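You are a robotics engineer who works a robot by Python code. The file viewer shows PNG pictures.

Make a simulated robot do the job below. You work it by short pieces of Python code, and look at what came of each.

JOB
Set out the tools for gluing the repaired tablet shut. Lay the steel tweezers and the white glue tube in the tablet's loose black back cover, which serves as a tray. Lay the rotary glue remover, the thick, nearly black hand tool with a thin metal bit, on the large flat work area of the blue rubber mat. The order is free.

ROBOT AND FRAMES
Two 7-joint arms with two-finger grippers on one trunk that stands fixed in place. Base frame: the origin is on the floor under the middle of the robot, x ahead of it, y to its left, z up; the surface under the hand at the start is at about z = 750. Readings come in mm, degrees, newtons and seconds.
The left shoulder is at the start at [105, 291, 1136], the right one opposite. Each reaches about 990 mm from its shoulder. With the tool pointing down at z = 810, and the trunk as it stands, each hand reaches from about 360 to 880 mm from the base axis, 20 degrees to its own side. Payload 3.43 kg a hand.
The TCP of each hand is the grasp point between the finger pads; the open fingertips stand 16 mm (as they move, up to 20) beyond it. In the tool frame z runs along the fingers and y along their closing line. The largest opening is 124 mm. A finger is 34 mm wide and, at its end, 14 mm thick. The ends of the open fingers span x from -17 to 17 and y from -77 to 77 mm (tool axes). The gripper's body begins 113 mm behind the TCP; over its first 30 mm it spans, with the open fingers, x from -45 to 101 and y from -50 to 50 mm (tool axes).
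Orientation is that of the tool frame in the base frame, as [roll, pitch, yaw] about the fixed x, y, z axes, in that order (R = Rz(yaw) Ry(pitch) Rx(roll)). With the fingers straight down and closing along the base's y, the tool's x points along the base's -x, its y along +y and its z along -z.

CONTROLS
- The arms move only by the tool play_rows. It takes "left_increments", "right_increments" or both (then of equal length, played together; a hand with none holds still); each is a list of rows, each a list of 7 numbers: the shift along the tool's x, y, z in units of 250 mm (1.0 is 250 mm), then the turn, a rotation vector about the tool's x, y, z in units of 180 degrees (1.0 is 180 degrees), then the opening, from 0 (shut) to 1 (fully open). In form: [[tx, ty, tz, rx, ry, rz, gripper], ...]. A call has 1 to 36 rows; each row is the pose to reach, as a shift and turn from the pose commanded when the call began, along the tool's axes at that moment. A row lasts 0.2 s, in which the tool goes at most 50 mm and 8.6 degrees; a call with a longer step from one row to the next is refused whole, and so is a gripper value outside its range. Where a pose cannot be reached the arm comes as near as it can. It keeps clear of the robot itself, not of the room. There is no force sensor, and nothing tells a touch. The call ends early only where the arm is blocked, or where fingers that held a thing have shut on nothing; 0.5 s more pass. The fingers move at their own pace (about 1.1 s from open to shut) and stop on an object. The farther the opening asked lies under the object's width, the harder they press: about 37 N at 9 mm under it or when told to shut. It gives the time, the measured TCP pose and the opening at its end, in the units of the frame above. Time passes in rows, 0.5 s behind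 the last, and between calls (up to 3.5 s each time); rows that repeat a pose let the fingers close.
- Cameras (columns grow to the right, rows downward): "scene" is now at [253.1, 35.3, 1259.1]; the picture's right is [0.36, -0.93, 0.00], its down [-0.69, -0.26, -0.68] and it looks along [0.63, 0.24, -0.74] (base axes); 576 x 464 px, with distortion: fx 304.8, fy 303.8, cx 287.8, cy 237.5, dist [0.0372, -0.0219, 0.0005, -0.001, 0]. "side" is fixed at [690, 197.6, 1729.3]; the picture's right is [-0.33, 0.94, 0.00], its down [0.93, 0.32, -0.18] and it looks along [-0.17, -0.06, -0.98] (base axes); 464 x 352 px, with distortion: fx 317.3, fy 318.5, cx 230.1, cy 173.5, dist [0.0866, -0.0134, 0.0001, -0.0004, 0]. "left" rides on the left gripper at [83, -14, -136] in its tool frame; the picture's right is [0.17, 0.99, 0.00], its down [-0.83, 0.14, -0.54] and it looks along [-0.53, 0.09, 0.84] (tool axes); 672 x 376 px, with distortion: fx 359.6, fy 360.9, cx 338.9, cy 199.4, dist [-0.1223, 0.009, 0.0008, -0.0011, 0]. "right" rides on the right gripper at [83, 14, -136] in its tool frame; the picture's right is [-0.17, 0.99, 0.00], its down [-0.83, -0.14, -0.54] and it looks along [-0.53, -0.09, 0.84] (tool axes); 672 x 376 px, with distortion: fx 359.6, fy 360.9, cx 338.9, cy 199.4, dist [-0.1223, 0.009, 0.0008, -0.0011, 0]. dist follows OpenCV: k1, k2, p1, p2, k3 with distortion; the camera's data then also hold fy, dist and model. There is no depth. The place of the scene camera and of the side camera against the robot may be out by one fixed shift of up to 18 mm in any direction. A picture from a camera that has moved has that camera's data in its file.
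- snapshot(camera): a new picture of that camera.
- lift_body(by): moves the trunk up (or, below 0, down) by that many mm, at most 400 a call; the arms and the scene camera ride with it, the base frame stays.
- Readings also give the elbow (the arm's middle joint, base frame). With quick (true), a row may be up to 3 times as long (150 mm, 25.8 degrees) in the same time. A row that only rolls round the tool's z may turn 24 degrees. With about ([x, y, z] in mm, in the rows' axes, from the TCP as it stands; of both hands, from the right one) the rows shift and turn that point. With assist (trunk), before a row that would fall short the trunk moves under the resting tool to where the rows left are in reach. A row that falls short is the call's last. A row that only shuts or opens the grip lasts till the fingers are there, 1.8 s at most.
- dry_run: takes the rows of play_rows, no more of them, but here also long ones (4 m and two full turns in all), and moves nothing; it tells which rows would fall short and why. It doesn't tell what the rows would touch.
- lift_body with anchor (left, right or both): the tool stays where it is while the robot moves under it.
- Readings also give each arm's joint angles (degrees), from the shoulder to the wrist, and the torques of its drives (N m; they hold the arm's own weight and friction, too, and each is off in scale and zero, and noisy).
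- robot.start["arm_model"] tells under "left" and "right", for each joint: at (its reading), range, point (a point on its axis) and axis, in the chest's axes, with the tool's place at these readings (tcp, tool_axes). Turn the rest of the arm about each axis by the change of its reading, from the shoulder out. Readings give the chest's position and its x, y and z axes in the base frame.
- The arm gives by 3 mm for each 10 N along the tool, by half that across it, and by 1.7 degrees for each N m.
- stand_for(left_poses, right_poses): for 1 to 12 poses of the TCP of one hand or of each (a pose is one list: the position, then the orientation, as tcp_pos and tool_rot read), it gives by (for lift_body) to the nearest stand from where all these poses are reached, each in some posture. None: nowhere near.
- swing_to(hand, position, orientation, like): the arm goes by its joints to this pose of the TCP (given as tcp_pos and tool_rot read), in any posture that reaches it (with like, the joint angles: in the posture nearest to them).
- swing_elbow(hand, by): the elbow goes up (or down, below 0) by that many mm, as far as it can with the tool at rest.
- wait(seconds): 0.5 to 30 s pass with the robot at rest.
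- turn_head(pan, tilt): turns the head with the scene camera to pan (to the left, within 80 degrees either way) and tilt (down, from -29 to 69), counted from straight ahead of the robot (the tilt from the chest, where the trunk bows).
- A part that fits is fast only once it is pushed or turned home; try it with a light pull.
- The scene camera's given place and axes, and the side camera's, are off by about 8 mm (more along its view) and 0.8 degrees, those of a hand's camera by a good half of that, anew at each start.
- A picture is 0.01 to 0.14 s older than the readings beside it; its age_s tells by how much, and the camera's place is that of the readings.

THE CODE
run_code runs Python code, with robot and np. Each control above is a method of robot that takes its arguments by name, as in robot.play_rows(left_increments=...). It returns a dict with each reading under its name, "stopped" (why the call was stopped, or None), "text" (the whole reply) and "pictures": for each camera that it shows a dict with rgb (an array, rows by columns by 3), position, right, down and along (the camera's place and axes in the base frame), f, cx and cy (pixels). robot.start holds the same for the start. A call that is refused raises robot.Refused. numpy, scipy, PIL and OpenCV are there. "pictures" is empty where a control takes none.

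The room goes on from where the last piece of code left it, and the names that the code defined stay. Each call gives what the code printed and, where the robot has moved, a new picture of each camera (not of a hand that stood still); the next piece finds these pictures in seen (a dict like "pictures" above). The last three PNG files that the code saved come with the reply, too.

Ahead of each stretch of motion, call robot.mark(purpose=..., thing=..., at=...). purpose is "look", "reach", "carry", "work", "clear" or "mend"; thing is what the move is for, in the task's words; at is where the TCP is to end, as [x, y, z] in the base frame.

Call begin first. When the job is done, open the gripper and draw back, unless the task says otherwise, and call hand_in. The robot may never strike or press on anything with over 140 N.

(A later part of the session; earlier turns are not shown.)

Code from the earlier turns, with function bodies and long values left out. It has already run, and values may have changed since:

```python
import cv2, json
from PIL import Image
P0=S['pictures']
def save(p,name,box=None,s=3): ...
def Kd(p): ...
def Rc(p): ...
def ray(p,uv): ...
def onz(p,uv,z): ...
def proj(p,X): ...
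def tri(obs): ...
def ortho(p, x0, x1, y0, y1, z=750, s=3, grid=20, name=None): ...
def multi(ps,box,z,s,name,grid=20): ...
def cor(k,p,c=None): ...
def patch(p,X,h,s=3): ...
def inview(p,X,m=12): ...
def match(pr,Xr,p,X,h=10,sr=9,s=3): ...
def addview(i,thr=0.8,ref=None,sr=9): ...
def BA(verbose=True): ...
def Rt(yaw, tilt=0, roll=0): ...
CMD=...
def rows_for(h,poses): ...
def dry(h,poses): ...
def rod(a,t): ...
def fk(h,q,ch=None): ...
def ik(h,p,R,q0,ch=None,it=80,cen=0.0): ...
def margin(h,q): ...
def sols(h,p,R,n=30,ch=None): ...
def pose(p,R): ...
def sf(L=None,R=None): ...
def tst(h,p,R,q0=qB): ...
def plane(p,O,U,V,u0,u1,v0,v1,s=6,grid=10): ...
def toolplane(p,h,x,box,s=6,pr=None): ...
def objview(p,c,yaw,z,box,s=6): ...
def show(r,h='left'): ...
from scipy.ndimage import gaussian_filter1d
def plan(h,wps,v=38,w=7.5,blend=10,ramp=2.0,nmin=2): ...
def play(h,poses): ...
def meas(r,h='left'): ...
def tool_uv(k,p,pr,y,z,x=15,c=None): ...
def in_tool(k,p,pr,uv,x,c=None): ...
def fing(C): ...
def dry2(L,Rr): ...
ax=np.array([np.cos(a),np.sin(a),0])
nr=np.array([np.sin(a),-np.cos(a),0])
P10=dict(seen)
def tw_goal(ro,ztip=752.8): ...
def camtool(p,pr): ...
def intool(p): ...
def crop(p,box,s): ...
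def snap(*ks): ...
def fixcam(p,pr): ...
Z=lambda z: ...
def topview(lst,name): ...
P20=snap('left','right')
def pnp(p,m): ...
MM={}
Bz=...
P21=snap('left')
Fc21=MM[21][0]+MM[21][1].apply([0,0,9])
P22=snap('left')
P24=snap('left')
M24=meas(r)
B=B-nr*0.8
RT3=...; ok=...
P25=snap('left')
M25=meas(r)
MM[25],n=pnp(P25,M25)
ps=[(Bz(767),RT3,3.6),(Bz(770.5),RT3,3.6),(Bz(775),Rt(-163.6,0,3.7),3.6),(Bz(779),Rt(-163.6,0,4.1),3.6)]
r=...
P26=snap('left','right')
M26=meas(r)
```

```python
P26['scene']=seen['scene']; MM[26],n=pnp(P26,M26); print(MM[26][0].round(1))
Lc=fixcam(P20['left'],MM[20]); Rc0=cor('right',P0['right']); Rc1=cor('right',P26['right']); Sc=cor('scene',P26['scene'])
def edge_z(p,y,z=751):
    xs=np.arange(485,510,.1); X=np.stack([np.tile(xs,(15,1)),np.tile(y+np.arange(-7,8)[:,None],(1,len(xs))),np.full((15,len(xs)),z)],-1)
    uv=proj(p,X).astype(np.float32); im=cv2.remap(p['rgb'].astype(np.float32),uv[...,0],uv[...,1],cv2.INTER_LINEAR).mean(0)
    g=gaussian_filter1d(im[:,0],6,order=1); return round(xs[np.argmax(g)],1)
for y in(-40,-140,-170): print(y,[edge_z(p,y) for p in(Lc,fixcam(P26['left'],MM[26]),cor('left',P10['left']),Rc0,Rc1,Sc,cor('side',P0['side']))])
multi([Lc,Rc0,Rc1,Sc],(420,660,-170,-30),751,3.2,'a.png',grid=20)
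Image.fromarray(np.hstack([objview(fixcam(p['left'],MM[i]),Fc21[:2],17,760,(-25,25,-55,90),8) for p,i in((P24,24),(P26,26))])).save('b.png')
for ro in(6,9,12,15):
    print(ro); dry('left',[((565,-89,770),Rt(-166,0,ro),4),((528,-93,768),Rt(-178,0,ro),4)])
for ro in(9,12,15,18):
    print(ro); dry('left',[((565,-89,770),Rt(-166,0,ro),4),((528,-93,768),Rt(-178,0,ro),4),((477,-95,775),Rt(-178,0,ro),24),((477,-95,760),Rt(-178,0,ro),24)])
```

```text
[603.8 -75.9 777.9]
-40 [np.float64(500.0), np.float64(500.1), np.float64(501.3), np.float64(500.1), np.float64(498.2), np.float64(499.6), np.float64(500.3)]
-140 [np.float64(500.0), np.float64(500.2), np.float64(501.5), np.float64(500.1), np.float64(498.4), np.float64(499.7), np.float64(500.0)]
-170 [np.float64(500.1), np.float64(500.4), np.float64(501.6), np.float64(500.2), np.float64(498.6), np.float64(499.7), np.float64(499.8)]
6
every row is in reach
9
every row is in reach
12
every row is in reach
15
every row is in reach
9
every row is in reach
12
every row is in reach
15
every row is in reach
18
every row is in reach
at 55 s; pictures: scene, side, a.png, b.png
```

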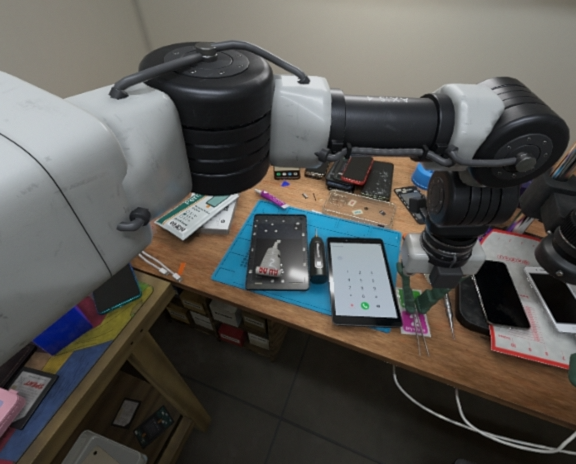

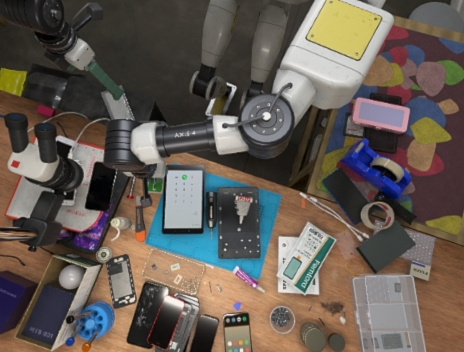

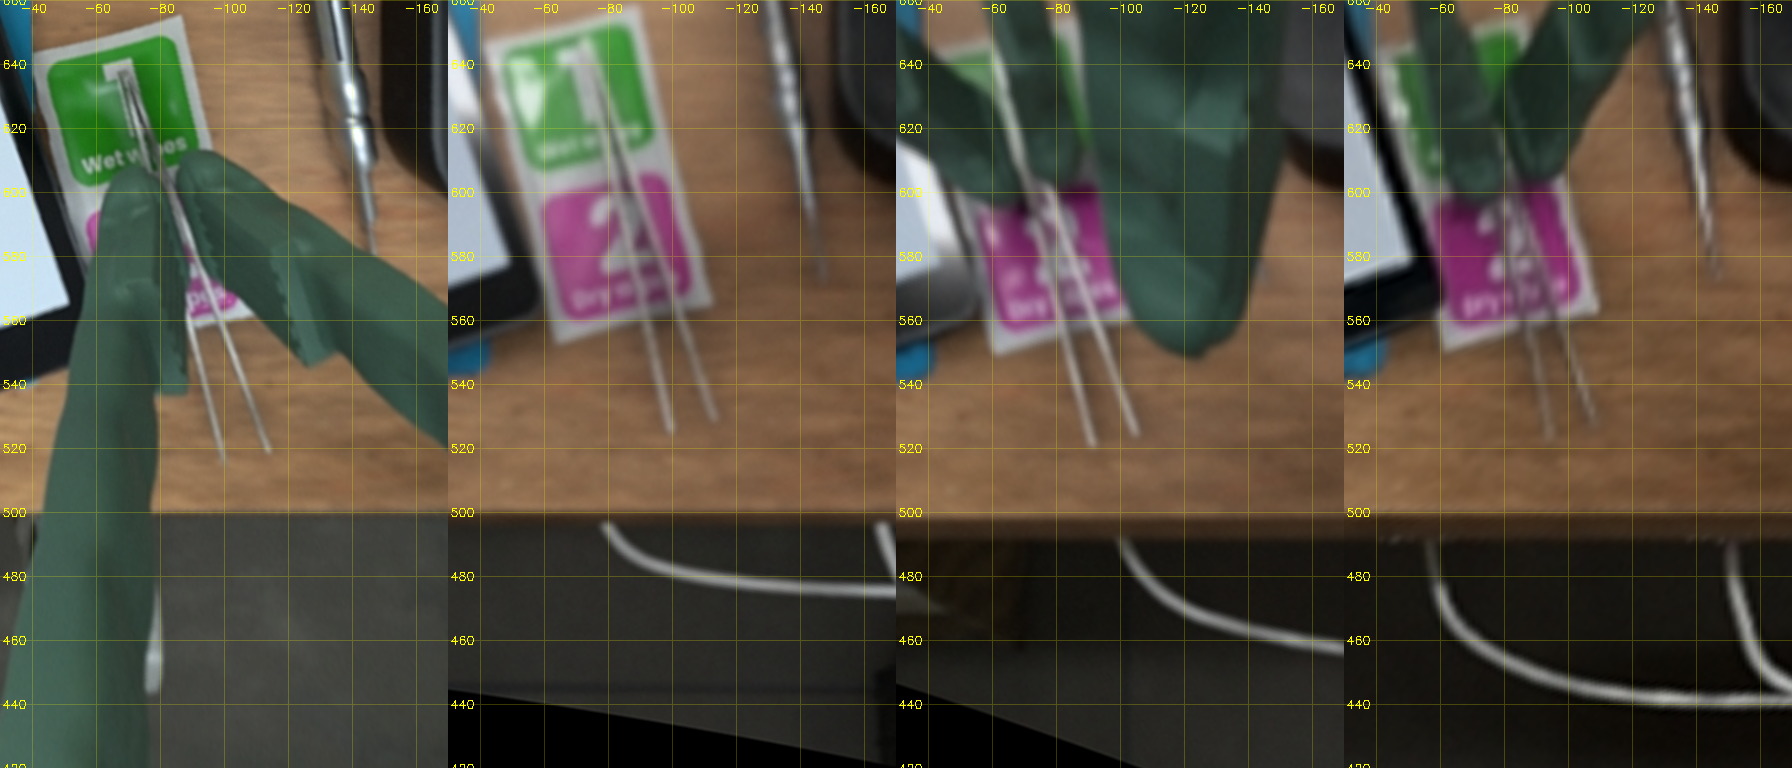

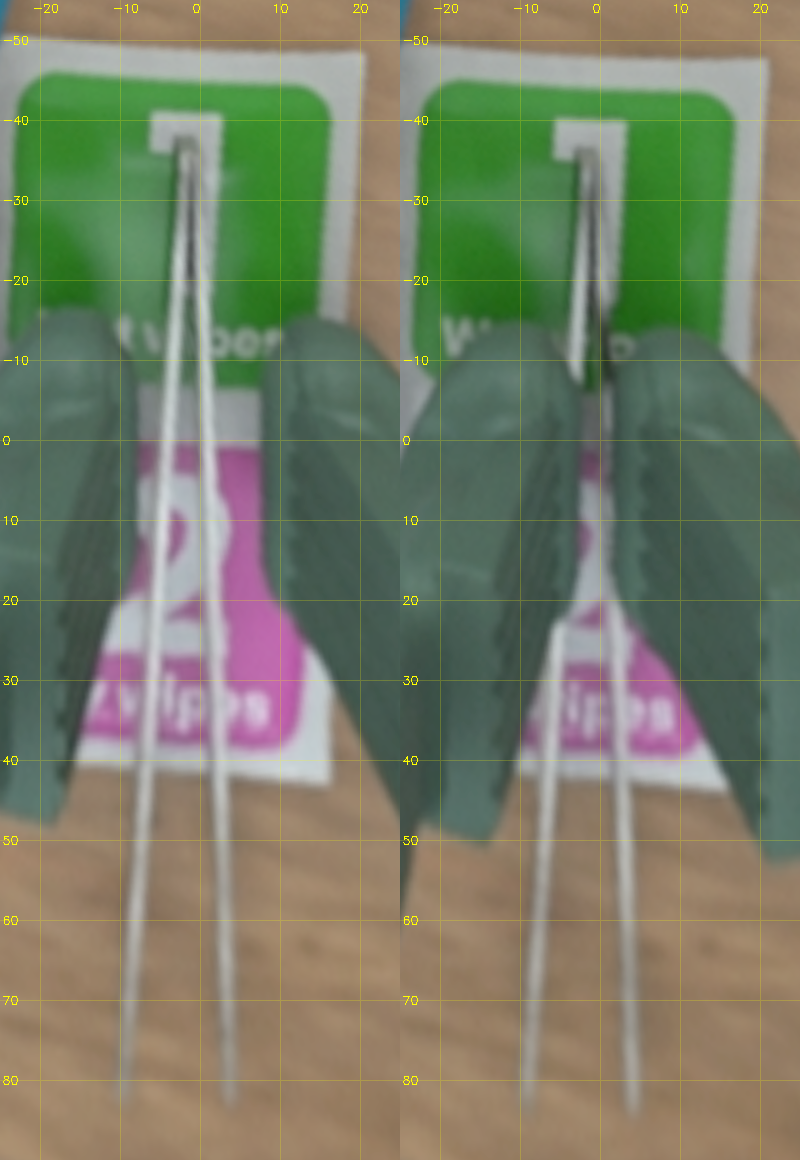

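```python
B=B+nr*0.3
b0=Bz(0); at=lambda d,z: b0-ax*d+[0,0,z]
ps=[(at(0,779),Rt(-163.6,0,4.1),13),(at(0,775),Rt(-163.6,0,4),13),(at(0,771.2),Rt(-163.6,0,4),13),(at(0,770),Rt(-163.6,0,4),5),(at(0,769.8),Rt(-163.6,0,4),5),
    (at(3,769.8),Rt(-163.6,0,4.1),5),(at(10,769.8),Rt(-163.6,0,4.3),5),(at(18,769.8),Rt(-163.6,0,4.5),5),(at(22,769.8),Rt(-163.6,0,4.6),5)]
if 'every row' in dry('left',ps)['text']:
    robot.mark(purpose='mend',thing='steel tweezers',at=[528,-92,769])
    r=play('left',ps)
P27=snap('left'); M27=meas(r)
multi([fixcam(P26['left'],MM[26]),fixcam(P27['left'],M27)],(460,665,-140,-30),755,5,'a.png',grid=10)
```

```text
every row is in reach
t 57.8 stopped None | tcp [583.4, -80.8, 771.8] [175.2, 0.0, 16.4] w 4.5 
 q [125.7, -8.4, -97.1, 68.4, -78.5, 1.7, 3.4] tq [23.13, -0.06, 6.53, -0.55, 0.1, 0.16, 0.02] chest [89.5, 0.6, 1147.6]
at 58 s; pictures: scene, left, side, a.png
```

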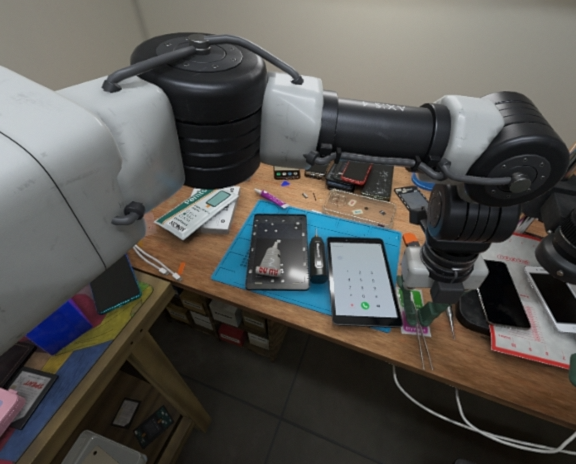

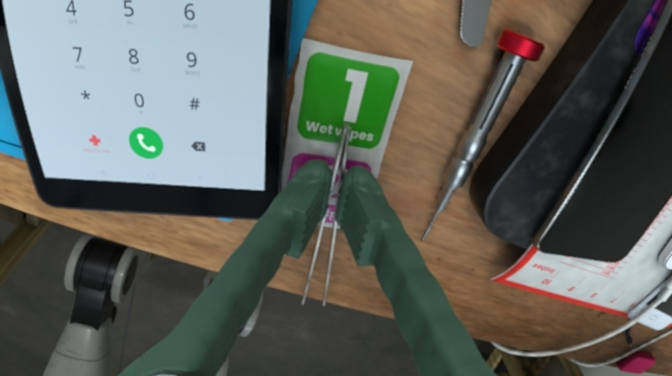

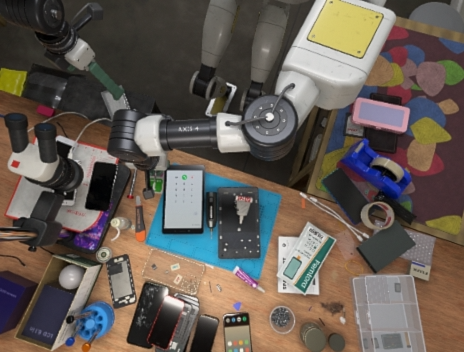

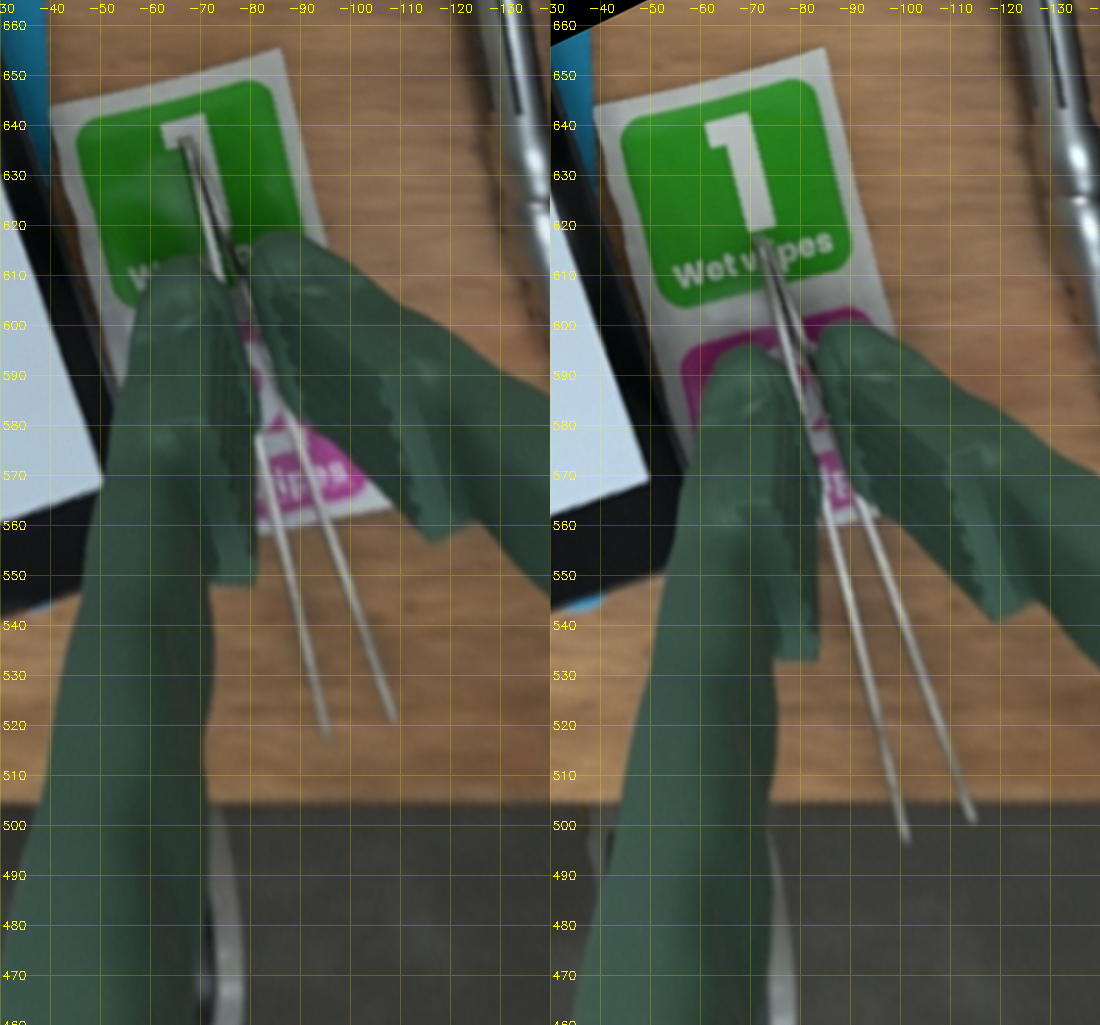

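```python
for ro in(4.6,5,5.5,6):
    ps=plan('left',[((560,-86,769.6),Rt(-168,0,ro+.5),5),((526,-88,769.2),Rt(-178,0,ro),5)],v=9,w=3,blend=6)
    ok='every row' in dry('left',ps)['text']; print(ro,len(ps))
    if ok: break
if ok:
    robot.mark(purpose='mend',thing='steel tweezers',at=[526,-88,769])
    r=play('left',ps)
P28=snap('left','right','scene'); M28=meas(r)
multi([fixcam(P28['left'],M28),cor('right',P28['right']),cor('scene',P28['scene'])],(420,620,-140,-30),754,5,'a.png',grid=10)
```

```text
every row is in reach
4.6 9
t 60.2 stopped None | tcp [525.7, -87.6, 769.5] [175.1, 0.0, 2.1] w 4.7 
 q [127.4, -7.3, -99.5, 81.4, -75.8, 2.5, 1.2] tq [23.13, 1.0, 8.87, -0.47, 0.09, 0.32, 0.01] chest [90.0, 0.4, 1147.5]
at 60 s; pictures: scene, left, side, a.png
```

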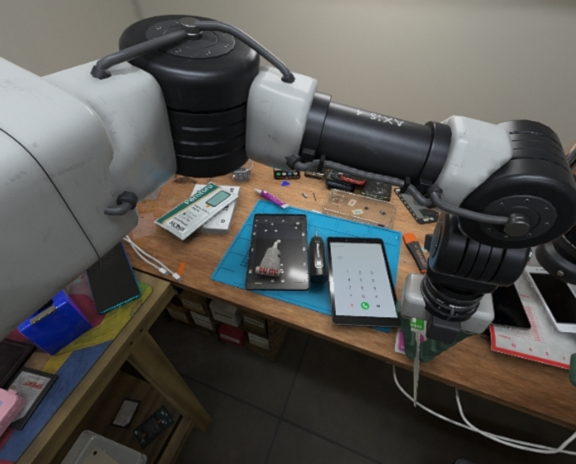

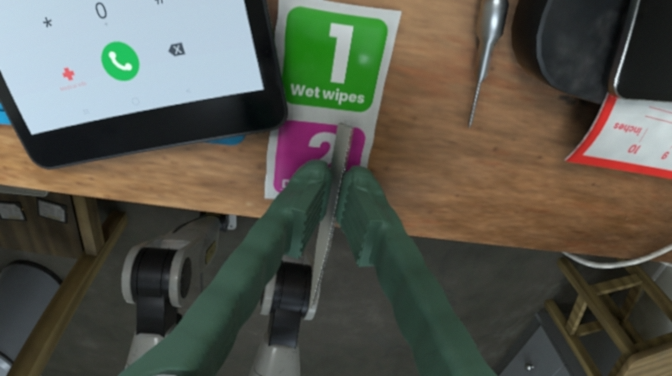

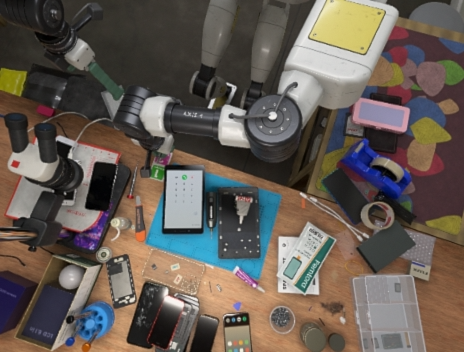

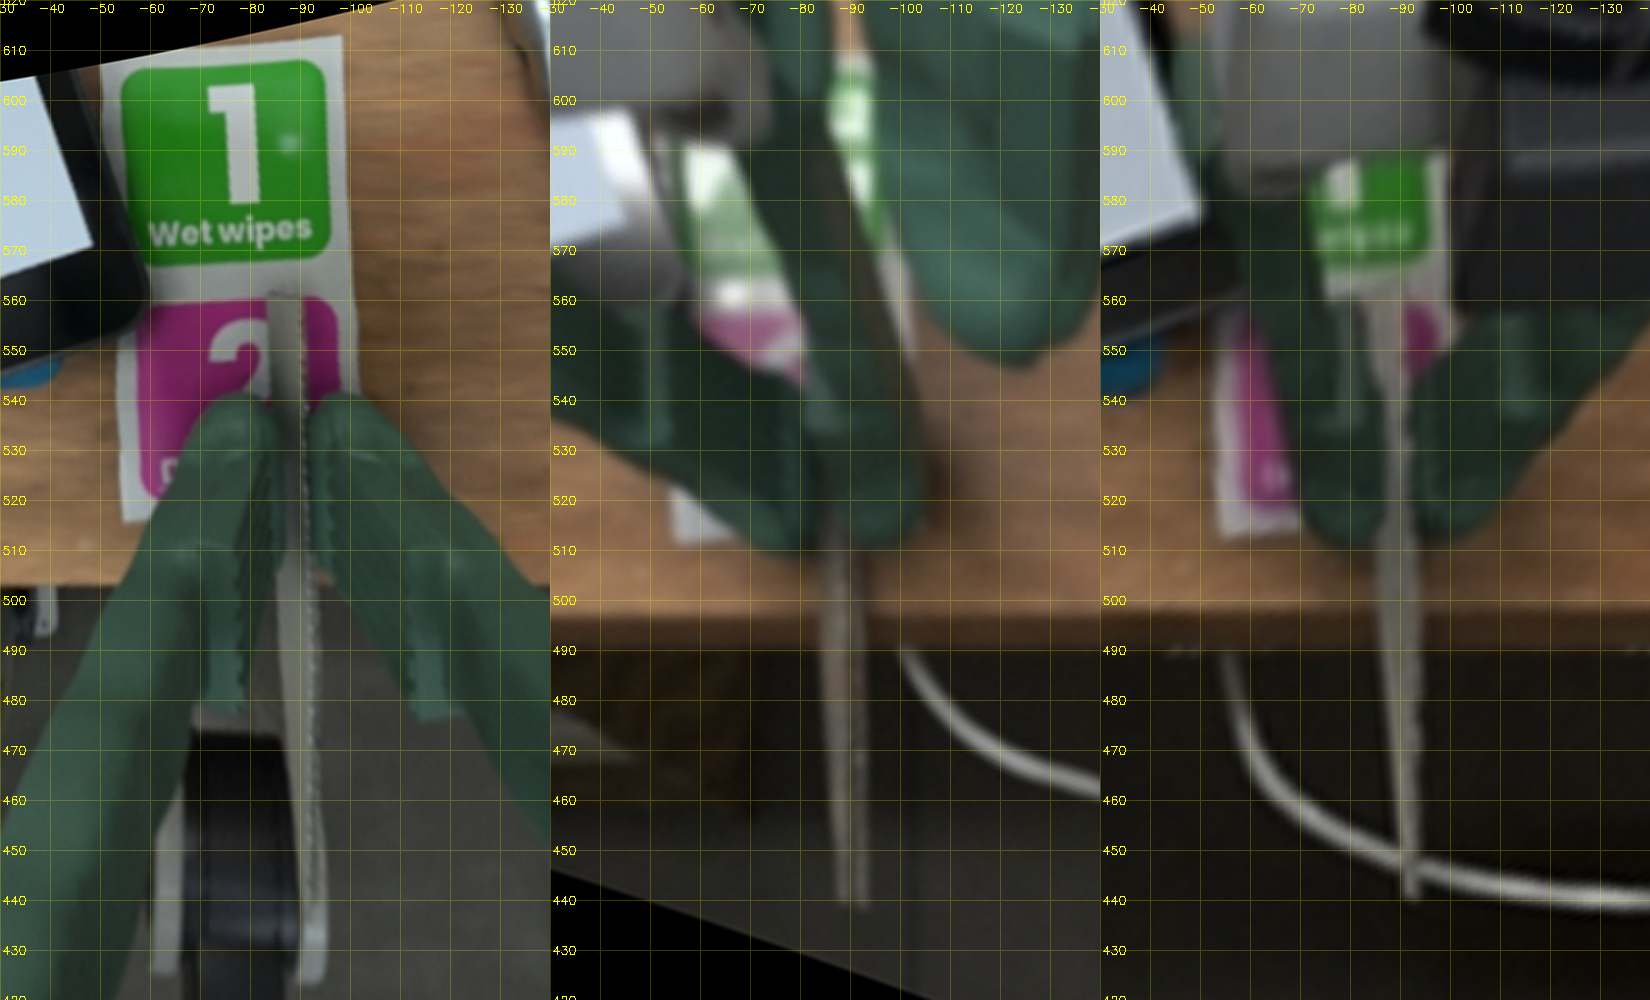

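```python
RE=CMD['left'][1]; E0=CMD['left'][0].copy(); ax2=np.array([np.cos(np.radians(2)),np.sin(np.radians(2)),0])
robot.mark(purpose='mend',thing='steel tweezers',at=[533,-88,769])
r=play('left',[(E0+ax2*3.5+[0,0,-.3],RE,5),(E0+ax2*7+[0,0,-.3],RE,5)])
P29=snap('left','right','scene'); M29=meas(r)
multi([fixcam(P29['left'],M29),cor('right',P29['right']),cor('scene',P29['scene'])],(420,630,-140,-30),754,5,'a.png',grid=10)
Image.fromarray(np.hstack([(255*(crop(p['left'],(280,100,390,330),5)/255.)**.6).astype(np.uint8) for p in(P28,P29)])).save('c.png')
```

```text
t 60.9 stopped None | tcp [533.0, -86.7, 770.3] [175.1, 0.1, 2.1] w 4.7 
 q [126.6, -7.4, -98.5, 79.4, -76.7, 2.1, -0.7] tq [24.37, 1.63, 8.23, -1.34, -0.14, -0.14, 0.12] chest [89.7, 0.5, 1147.7]
at 61 s; pictures: scene, left, side, a.png, c.png
```

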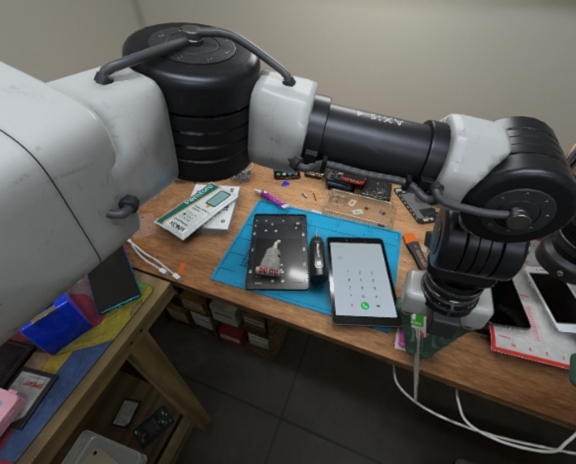

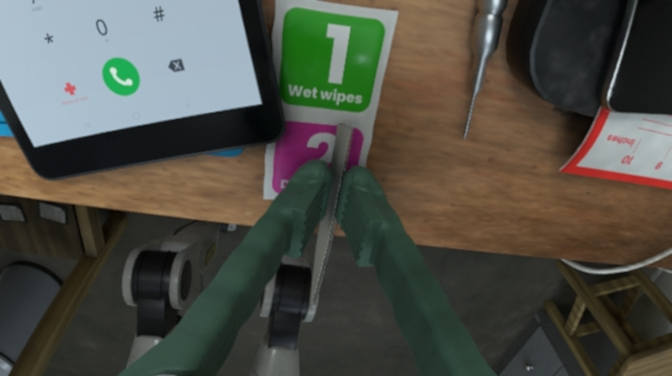

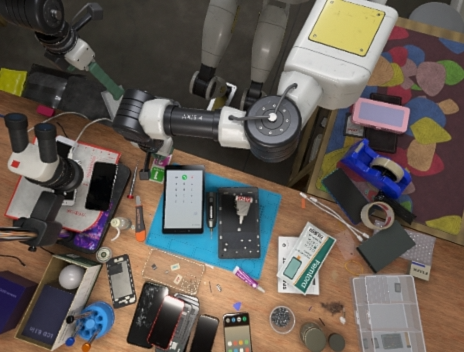

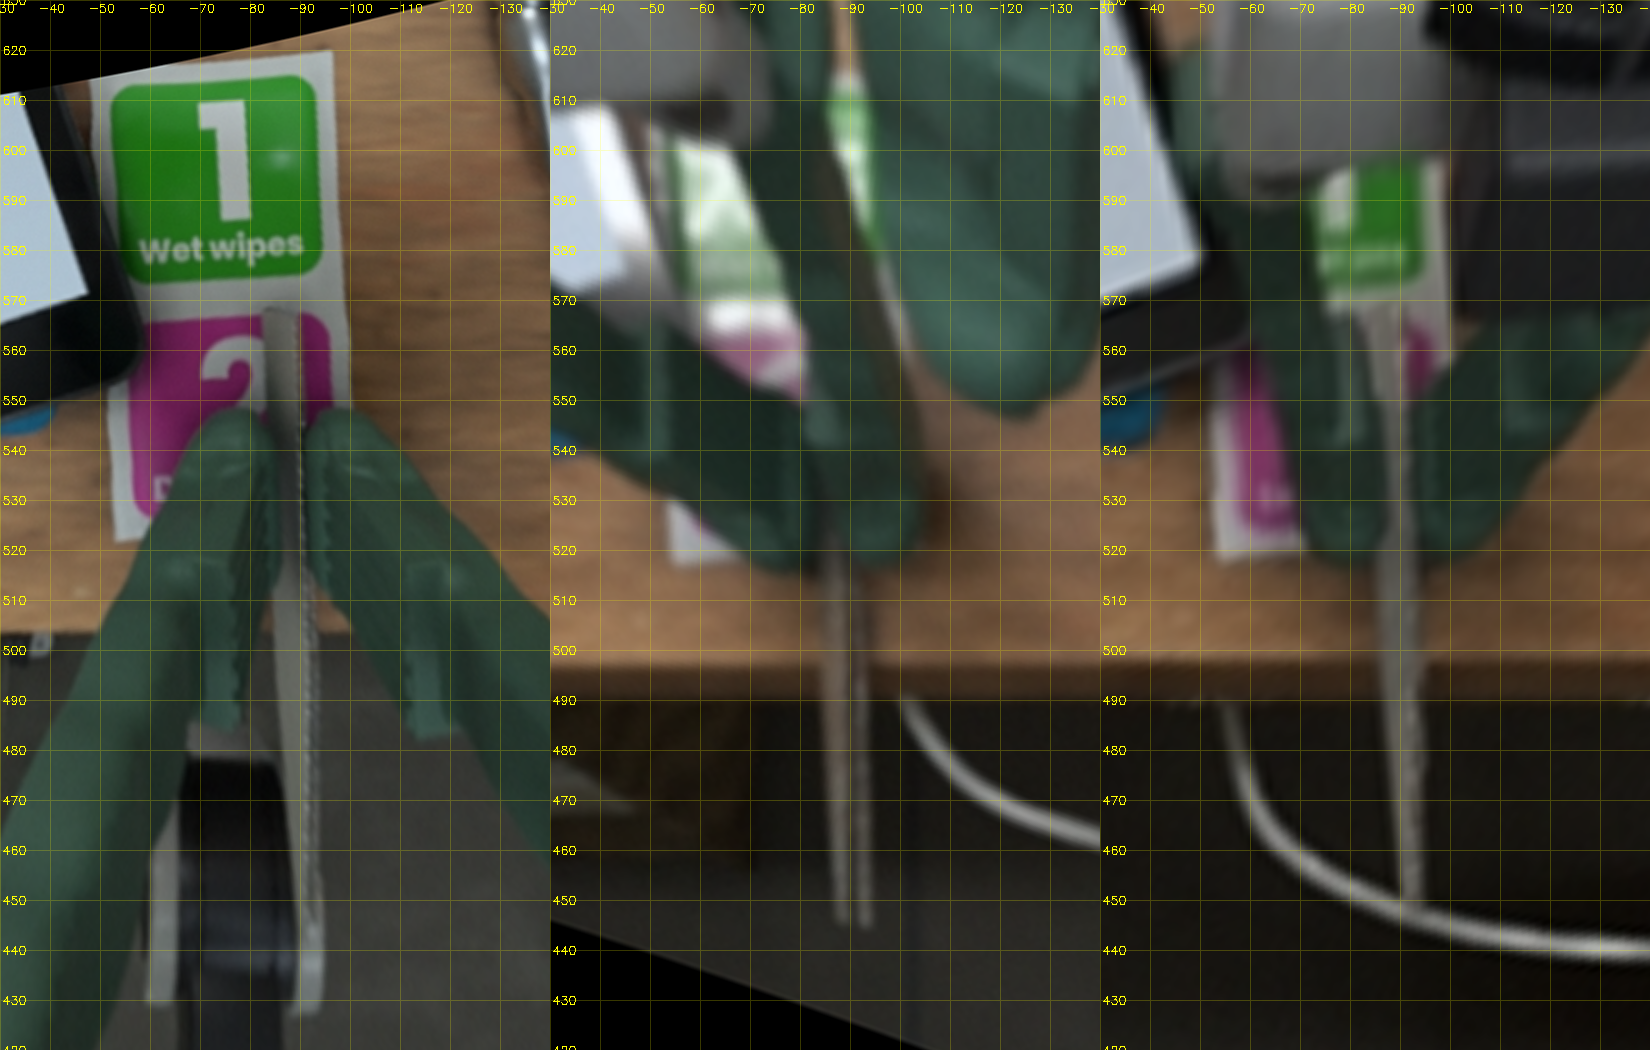

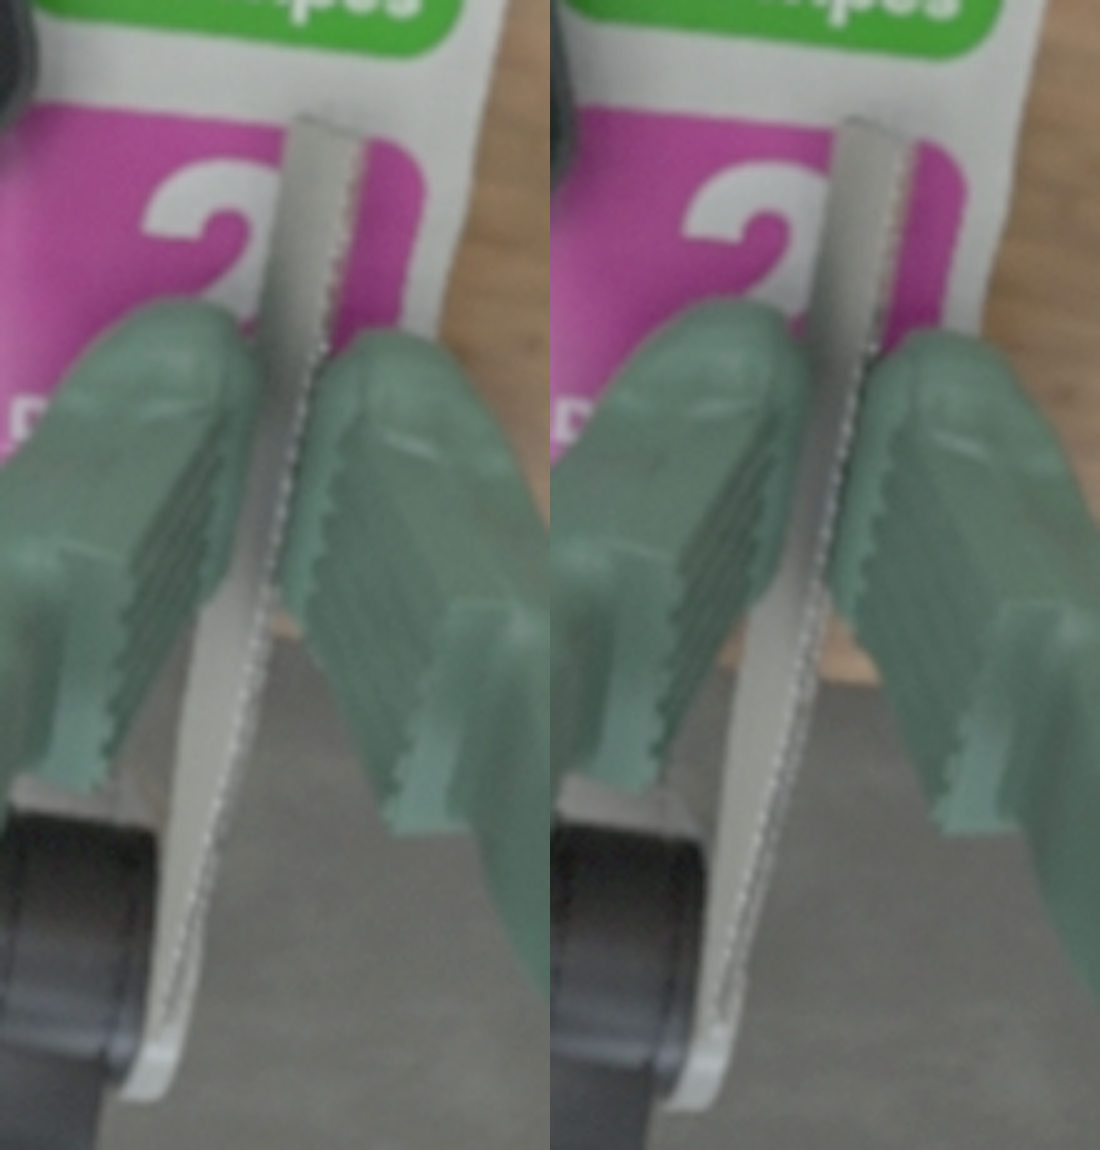

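```python
E1=CMD['left'][0].copy()
e=lambda dy,z: np.array([E1[0],E1[1]+dy,z])
r=play('left',[(e(1,770.6),RE,9),(e(2,771.6),RE,13),(e(2.5,773),RE,19)])
P30=snap('left','right','scene'); M30=meas(r)
multi([fixcam(P30['left'],M30),cor('right',P30['right']),cor('scene',P30['scene'])],(420,630,-140,-30),754,5,'a.png',grid=10)
Image.fromarray(np.hstack([(255*(crop(p['left'],(280,100,390,330),5)/255.)**.6).astype(np.uint8) for p in(P29,P30)])).save('c.png')
```

```text
t 62.0 stopped None | tcp [532.6, -85.4, 771.8] [175.3, -0.2, 2.1] w 19.2 
 q [128.0, -7.3, -99.9, 80.6, -75.6, 3.0, 0.5] tq [25.37, 1.3, 9.26, -1.38, 0.11, 0.05, 0.05] chest [89.4, 0.6, 1147.9]
at 62 s; pictures: scene, left, side, a.png, c.png
```

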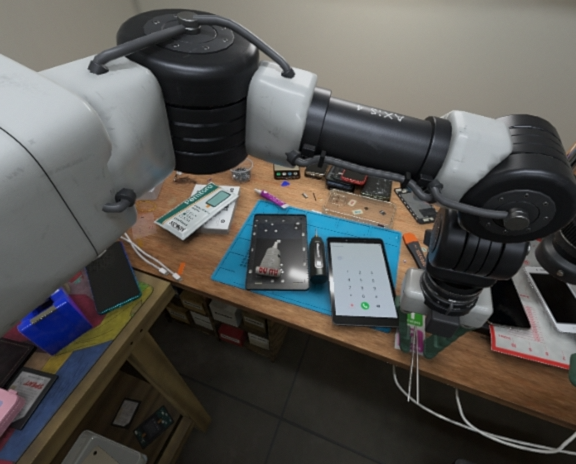

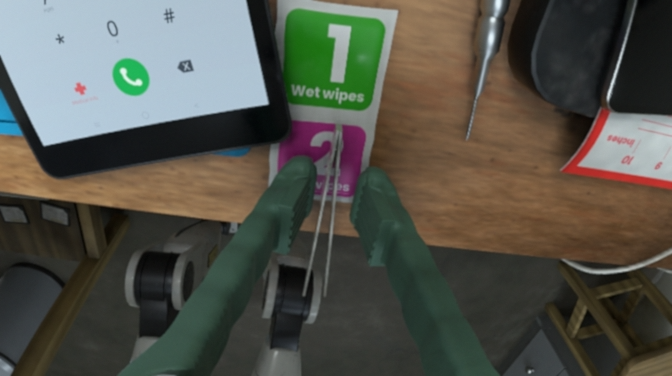

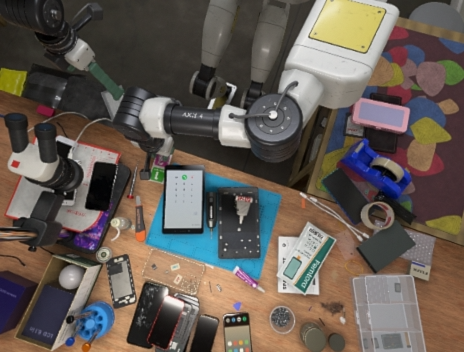

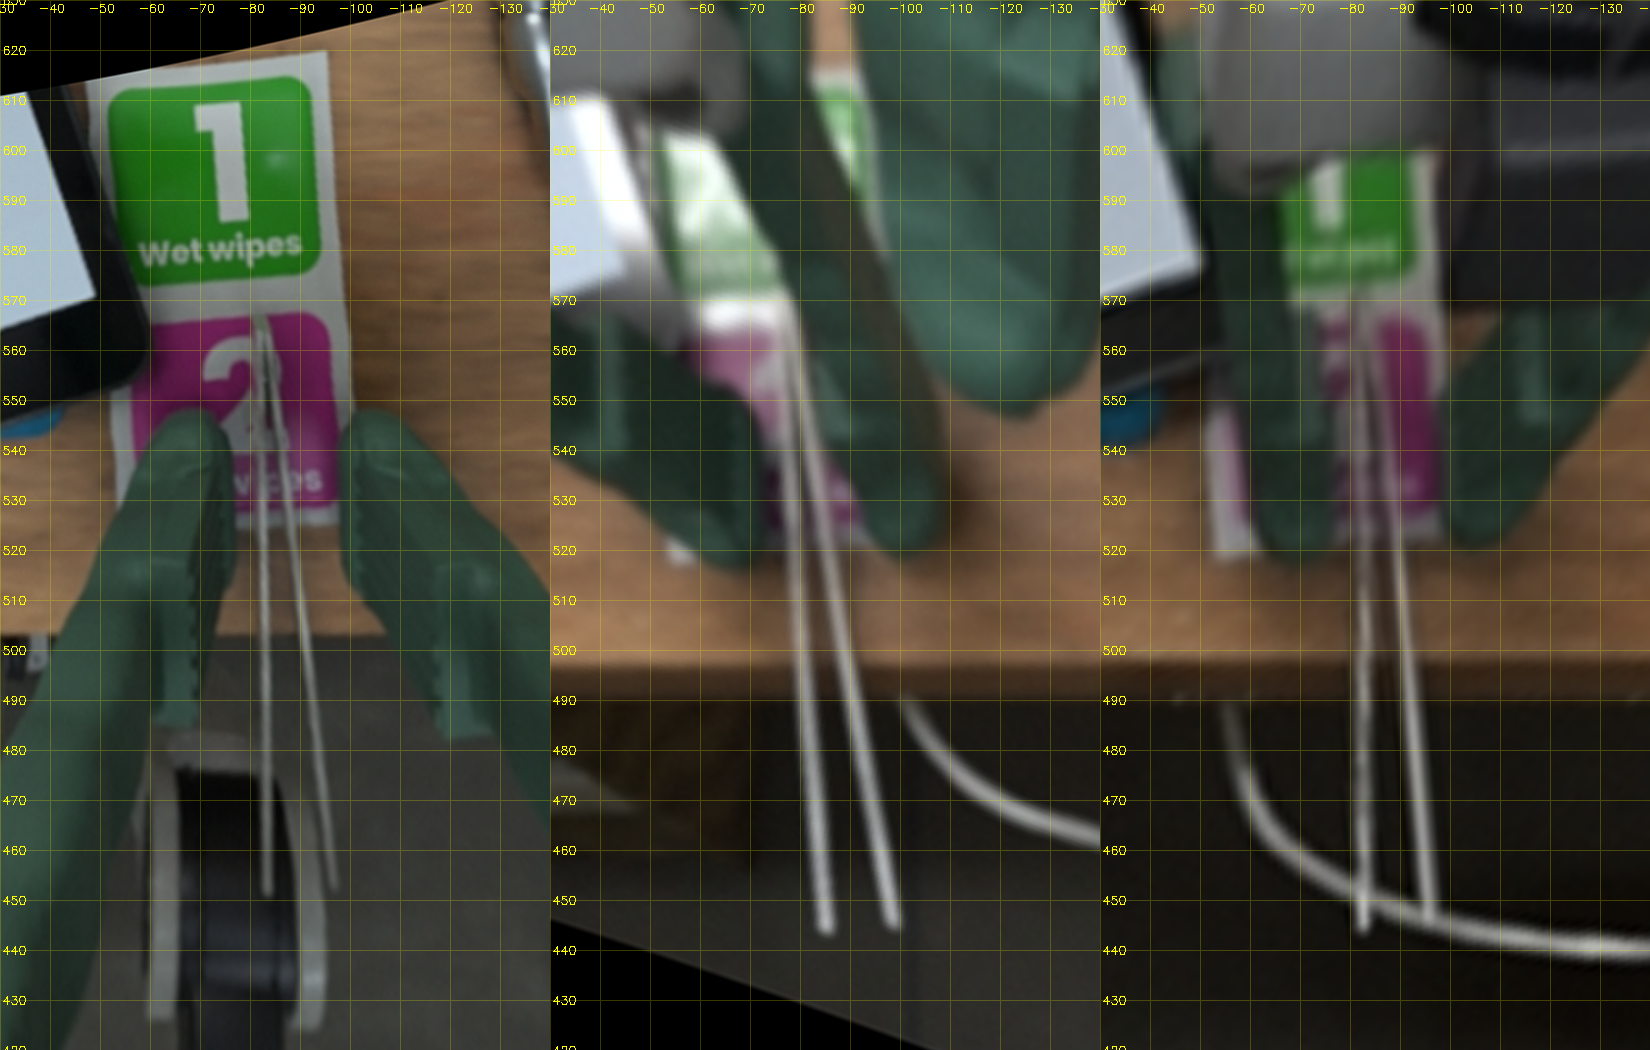

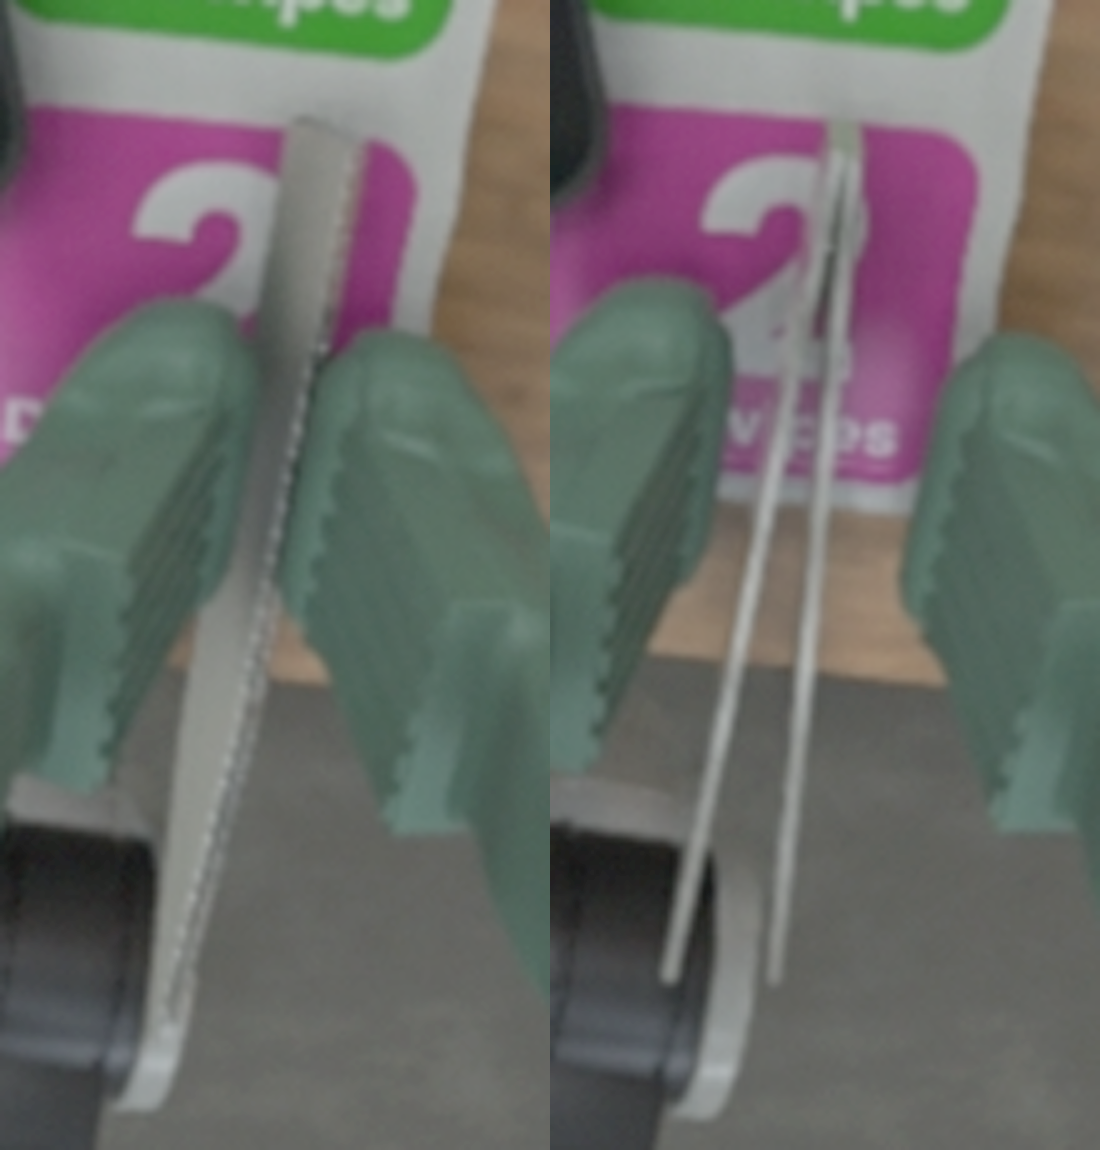

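```python
Lc=fixcam(P30['left'],M30)
Fc=M30[0]+M30[1].apply([0,0,10]); print(Fc,CMD['left'][0])
Image.fromarray(np.hstack([objview(Lc,Fc[:2],2,z,(-35,25,-50,90),8) for z in(763.3,760,757)])).save('a.png')
Rr_=cor('right',P30['right']); Ss=cor('scene',P30['scene'])
for a,b,c in [((451,-83.3),(443.6,-85.3),(444,-82.6)),((452,-97),(444.6,-98.8),(445,-96.3))]:
    print(tri([(Lc,proj(Lc,[*a,754])),(Ss,proj(Ss,[*c,754]))])[0].round(1),tri([(Lc,proj(Lc,[*a,754])),(Rr_,proj(Rr_,[*b,754]))])[0].round(1))
```

```text
[532.66479108 -86.21755998 761.83368685] [532.99573579 -85.25570352 773.        ]
[445.8 -84.  749.2] [445.  -83.8 748.9]
[446.8 -97.9 749.2] [446.1 -97.7 749. ]
at 62 s; pictures: a.png
```

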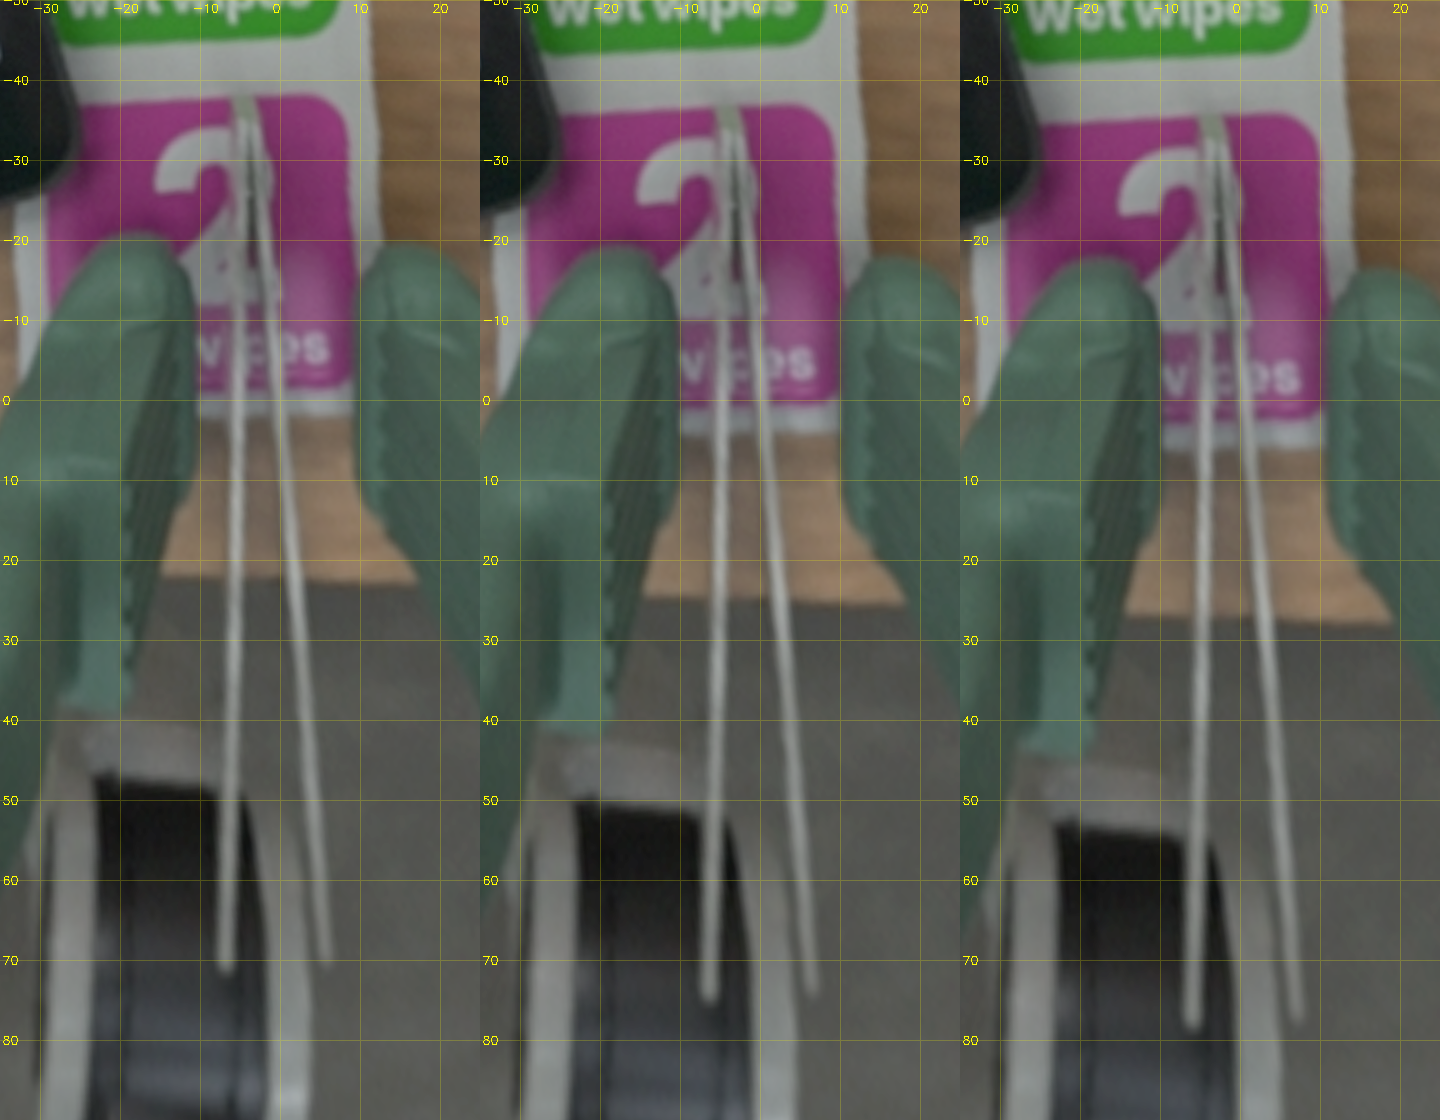

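```python
nr2=np.array([np.sin(np.radians(2)),-np.cos(np.radians(2)),0])
F0c=CMD['left'][0]+RE.apply([0,0,12])
def fp(v,u,z,R): p=F0c-ax2*v+nr2*u-R.apply([0,0,10]); p[2]=z; return p
for ro in(3.5,4,4.5,5,5.5):
    Ra=Rt(-176.8,0,(ro+4.6)/2); RJ=Rt(-175.6,0,ro)
    ps=[(fp(-3,-2.2,772.6,Ra),Ra,14),(fp(-12,-2.9,772,RJ),RJ,14),(fp(-16,-3.1,771.6,RJ),RJ,9),(fp(-21,-3.3,771,RJ),RJ,9),(fp(-26,-3.5,770.5,RJ),RJ,9),(fp(-26,-3.5,767.5,RJ),RJ,9)]
    ok='every row' in dry('left',ps)['text']; print(ro)
    if ok: break
if ok:
    robot.mark(purpose='mend',thing='steel tweezers',at=ps[-1][0].round().tolist())
    r=play('left',ps)
P31=snap('left','right','scene'); M31=meas(r); print(CMD['left'][0])
Fc=M31[0]+M31[1].apply([0,0,10])
Image.fromarray(np.hstack([objview(fixcam(P31['left'],M31),Fc[:2],4.4,z,(-35,25,-30,115),8) for z in(763,760)])).save('a.png')
```

```text
every row is in reach
3.5
t 63.5 stopped None | tcp [558.6, -81.7, 770.7] [176.3, 0.0, 4.5] w 8.6 
 q [125.1, -8.2, -96.6, 72.5, -79.8, 1.2, -4.6] tq [24.49, 0.15, 7.53, -0.94, 0.23, 0.22, -0.06] chest [87.6, -0.2, 1147.9]
[558.84450003 -81.2035634  767.5       ]
at 63 s; pictures: scene, left, side, a.png
```

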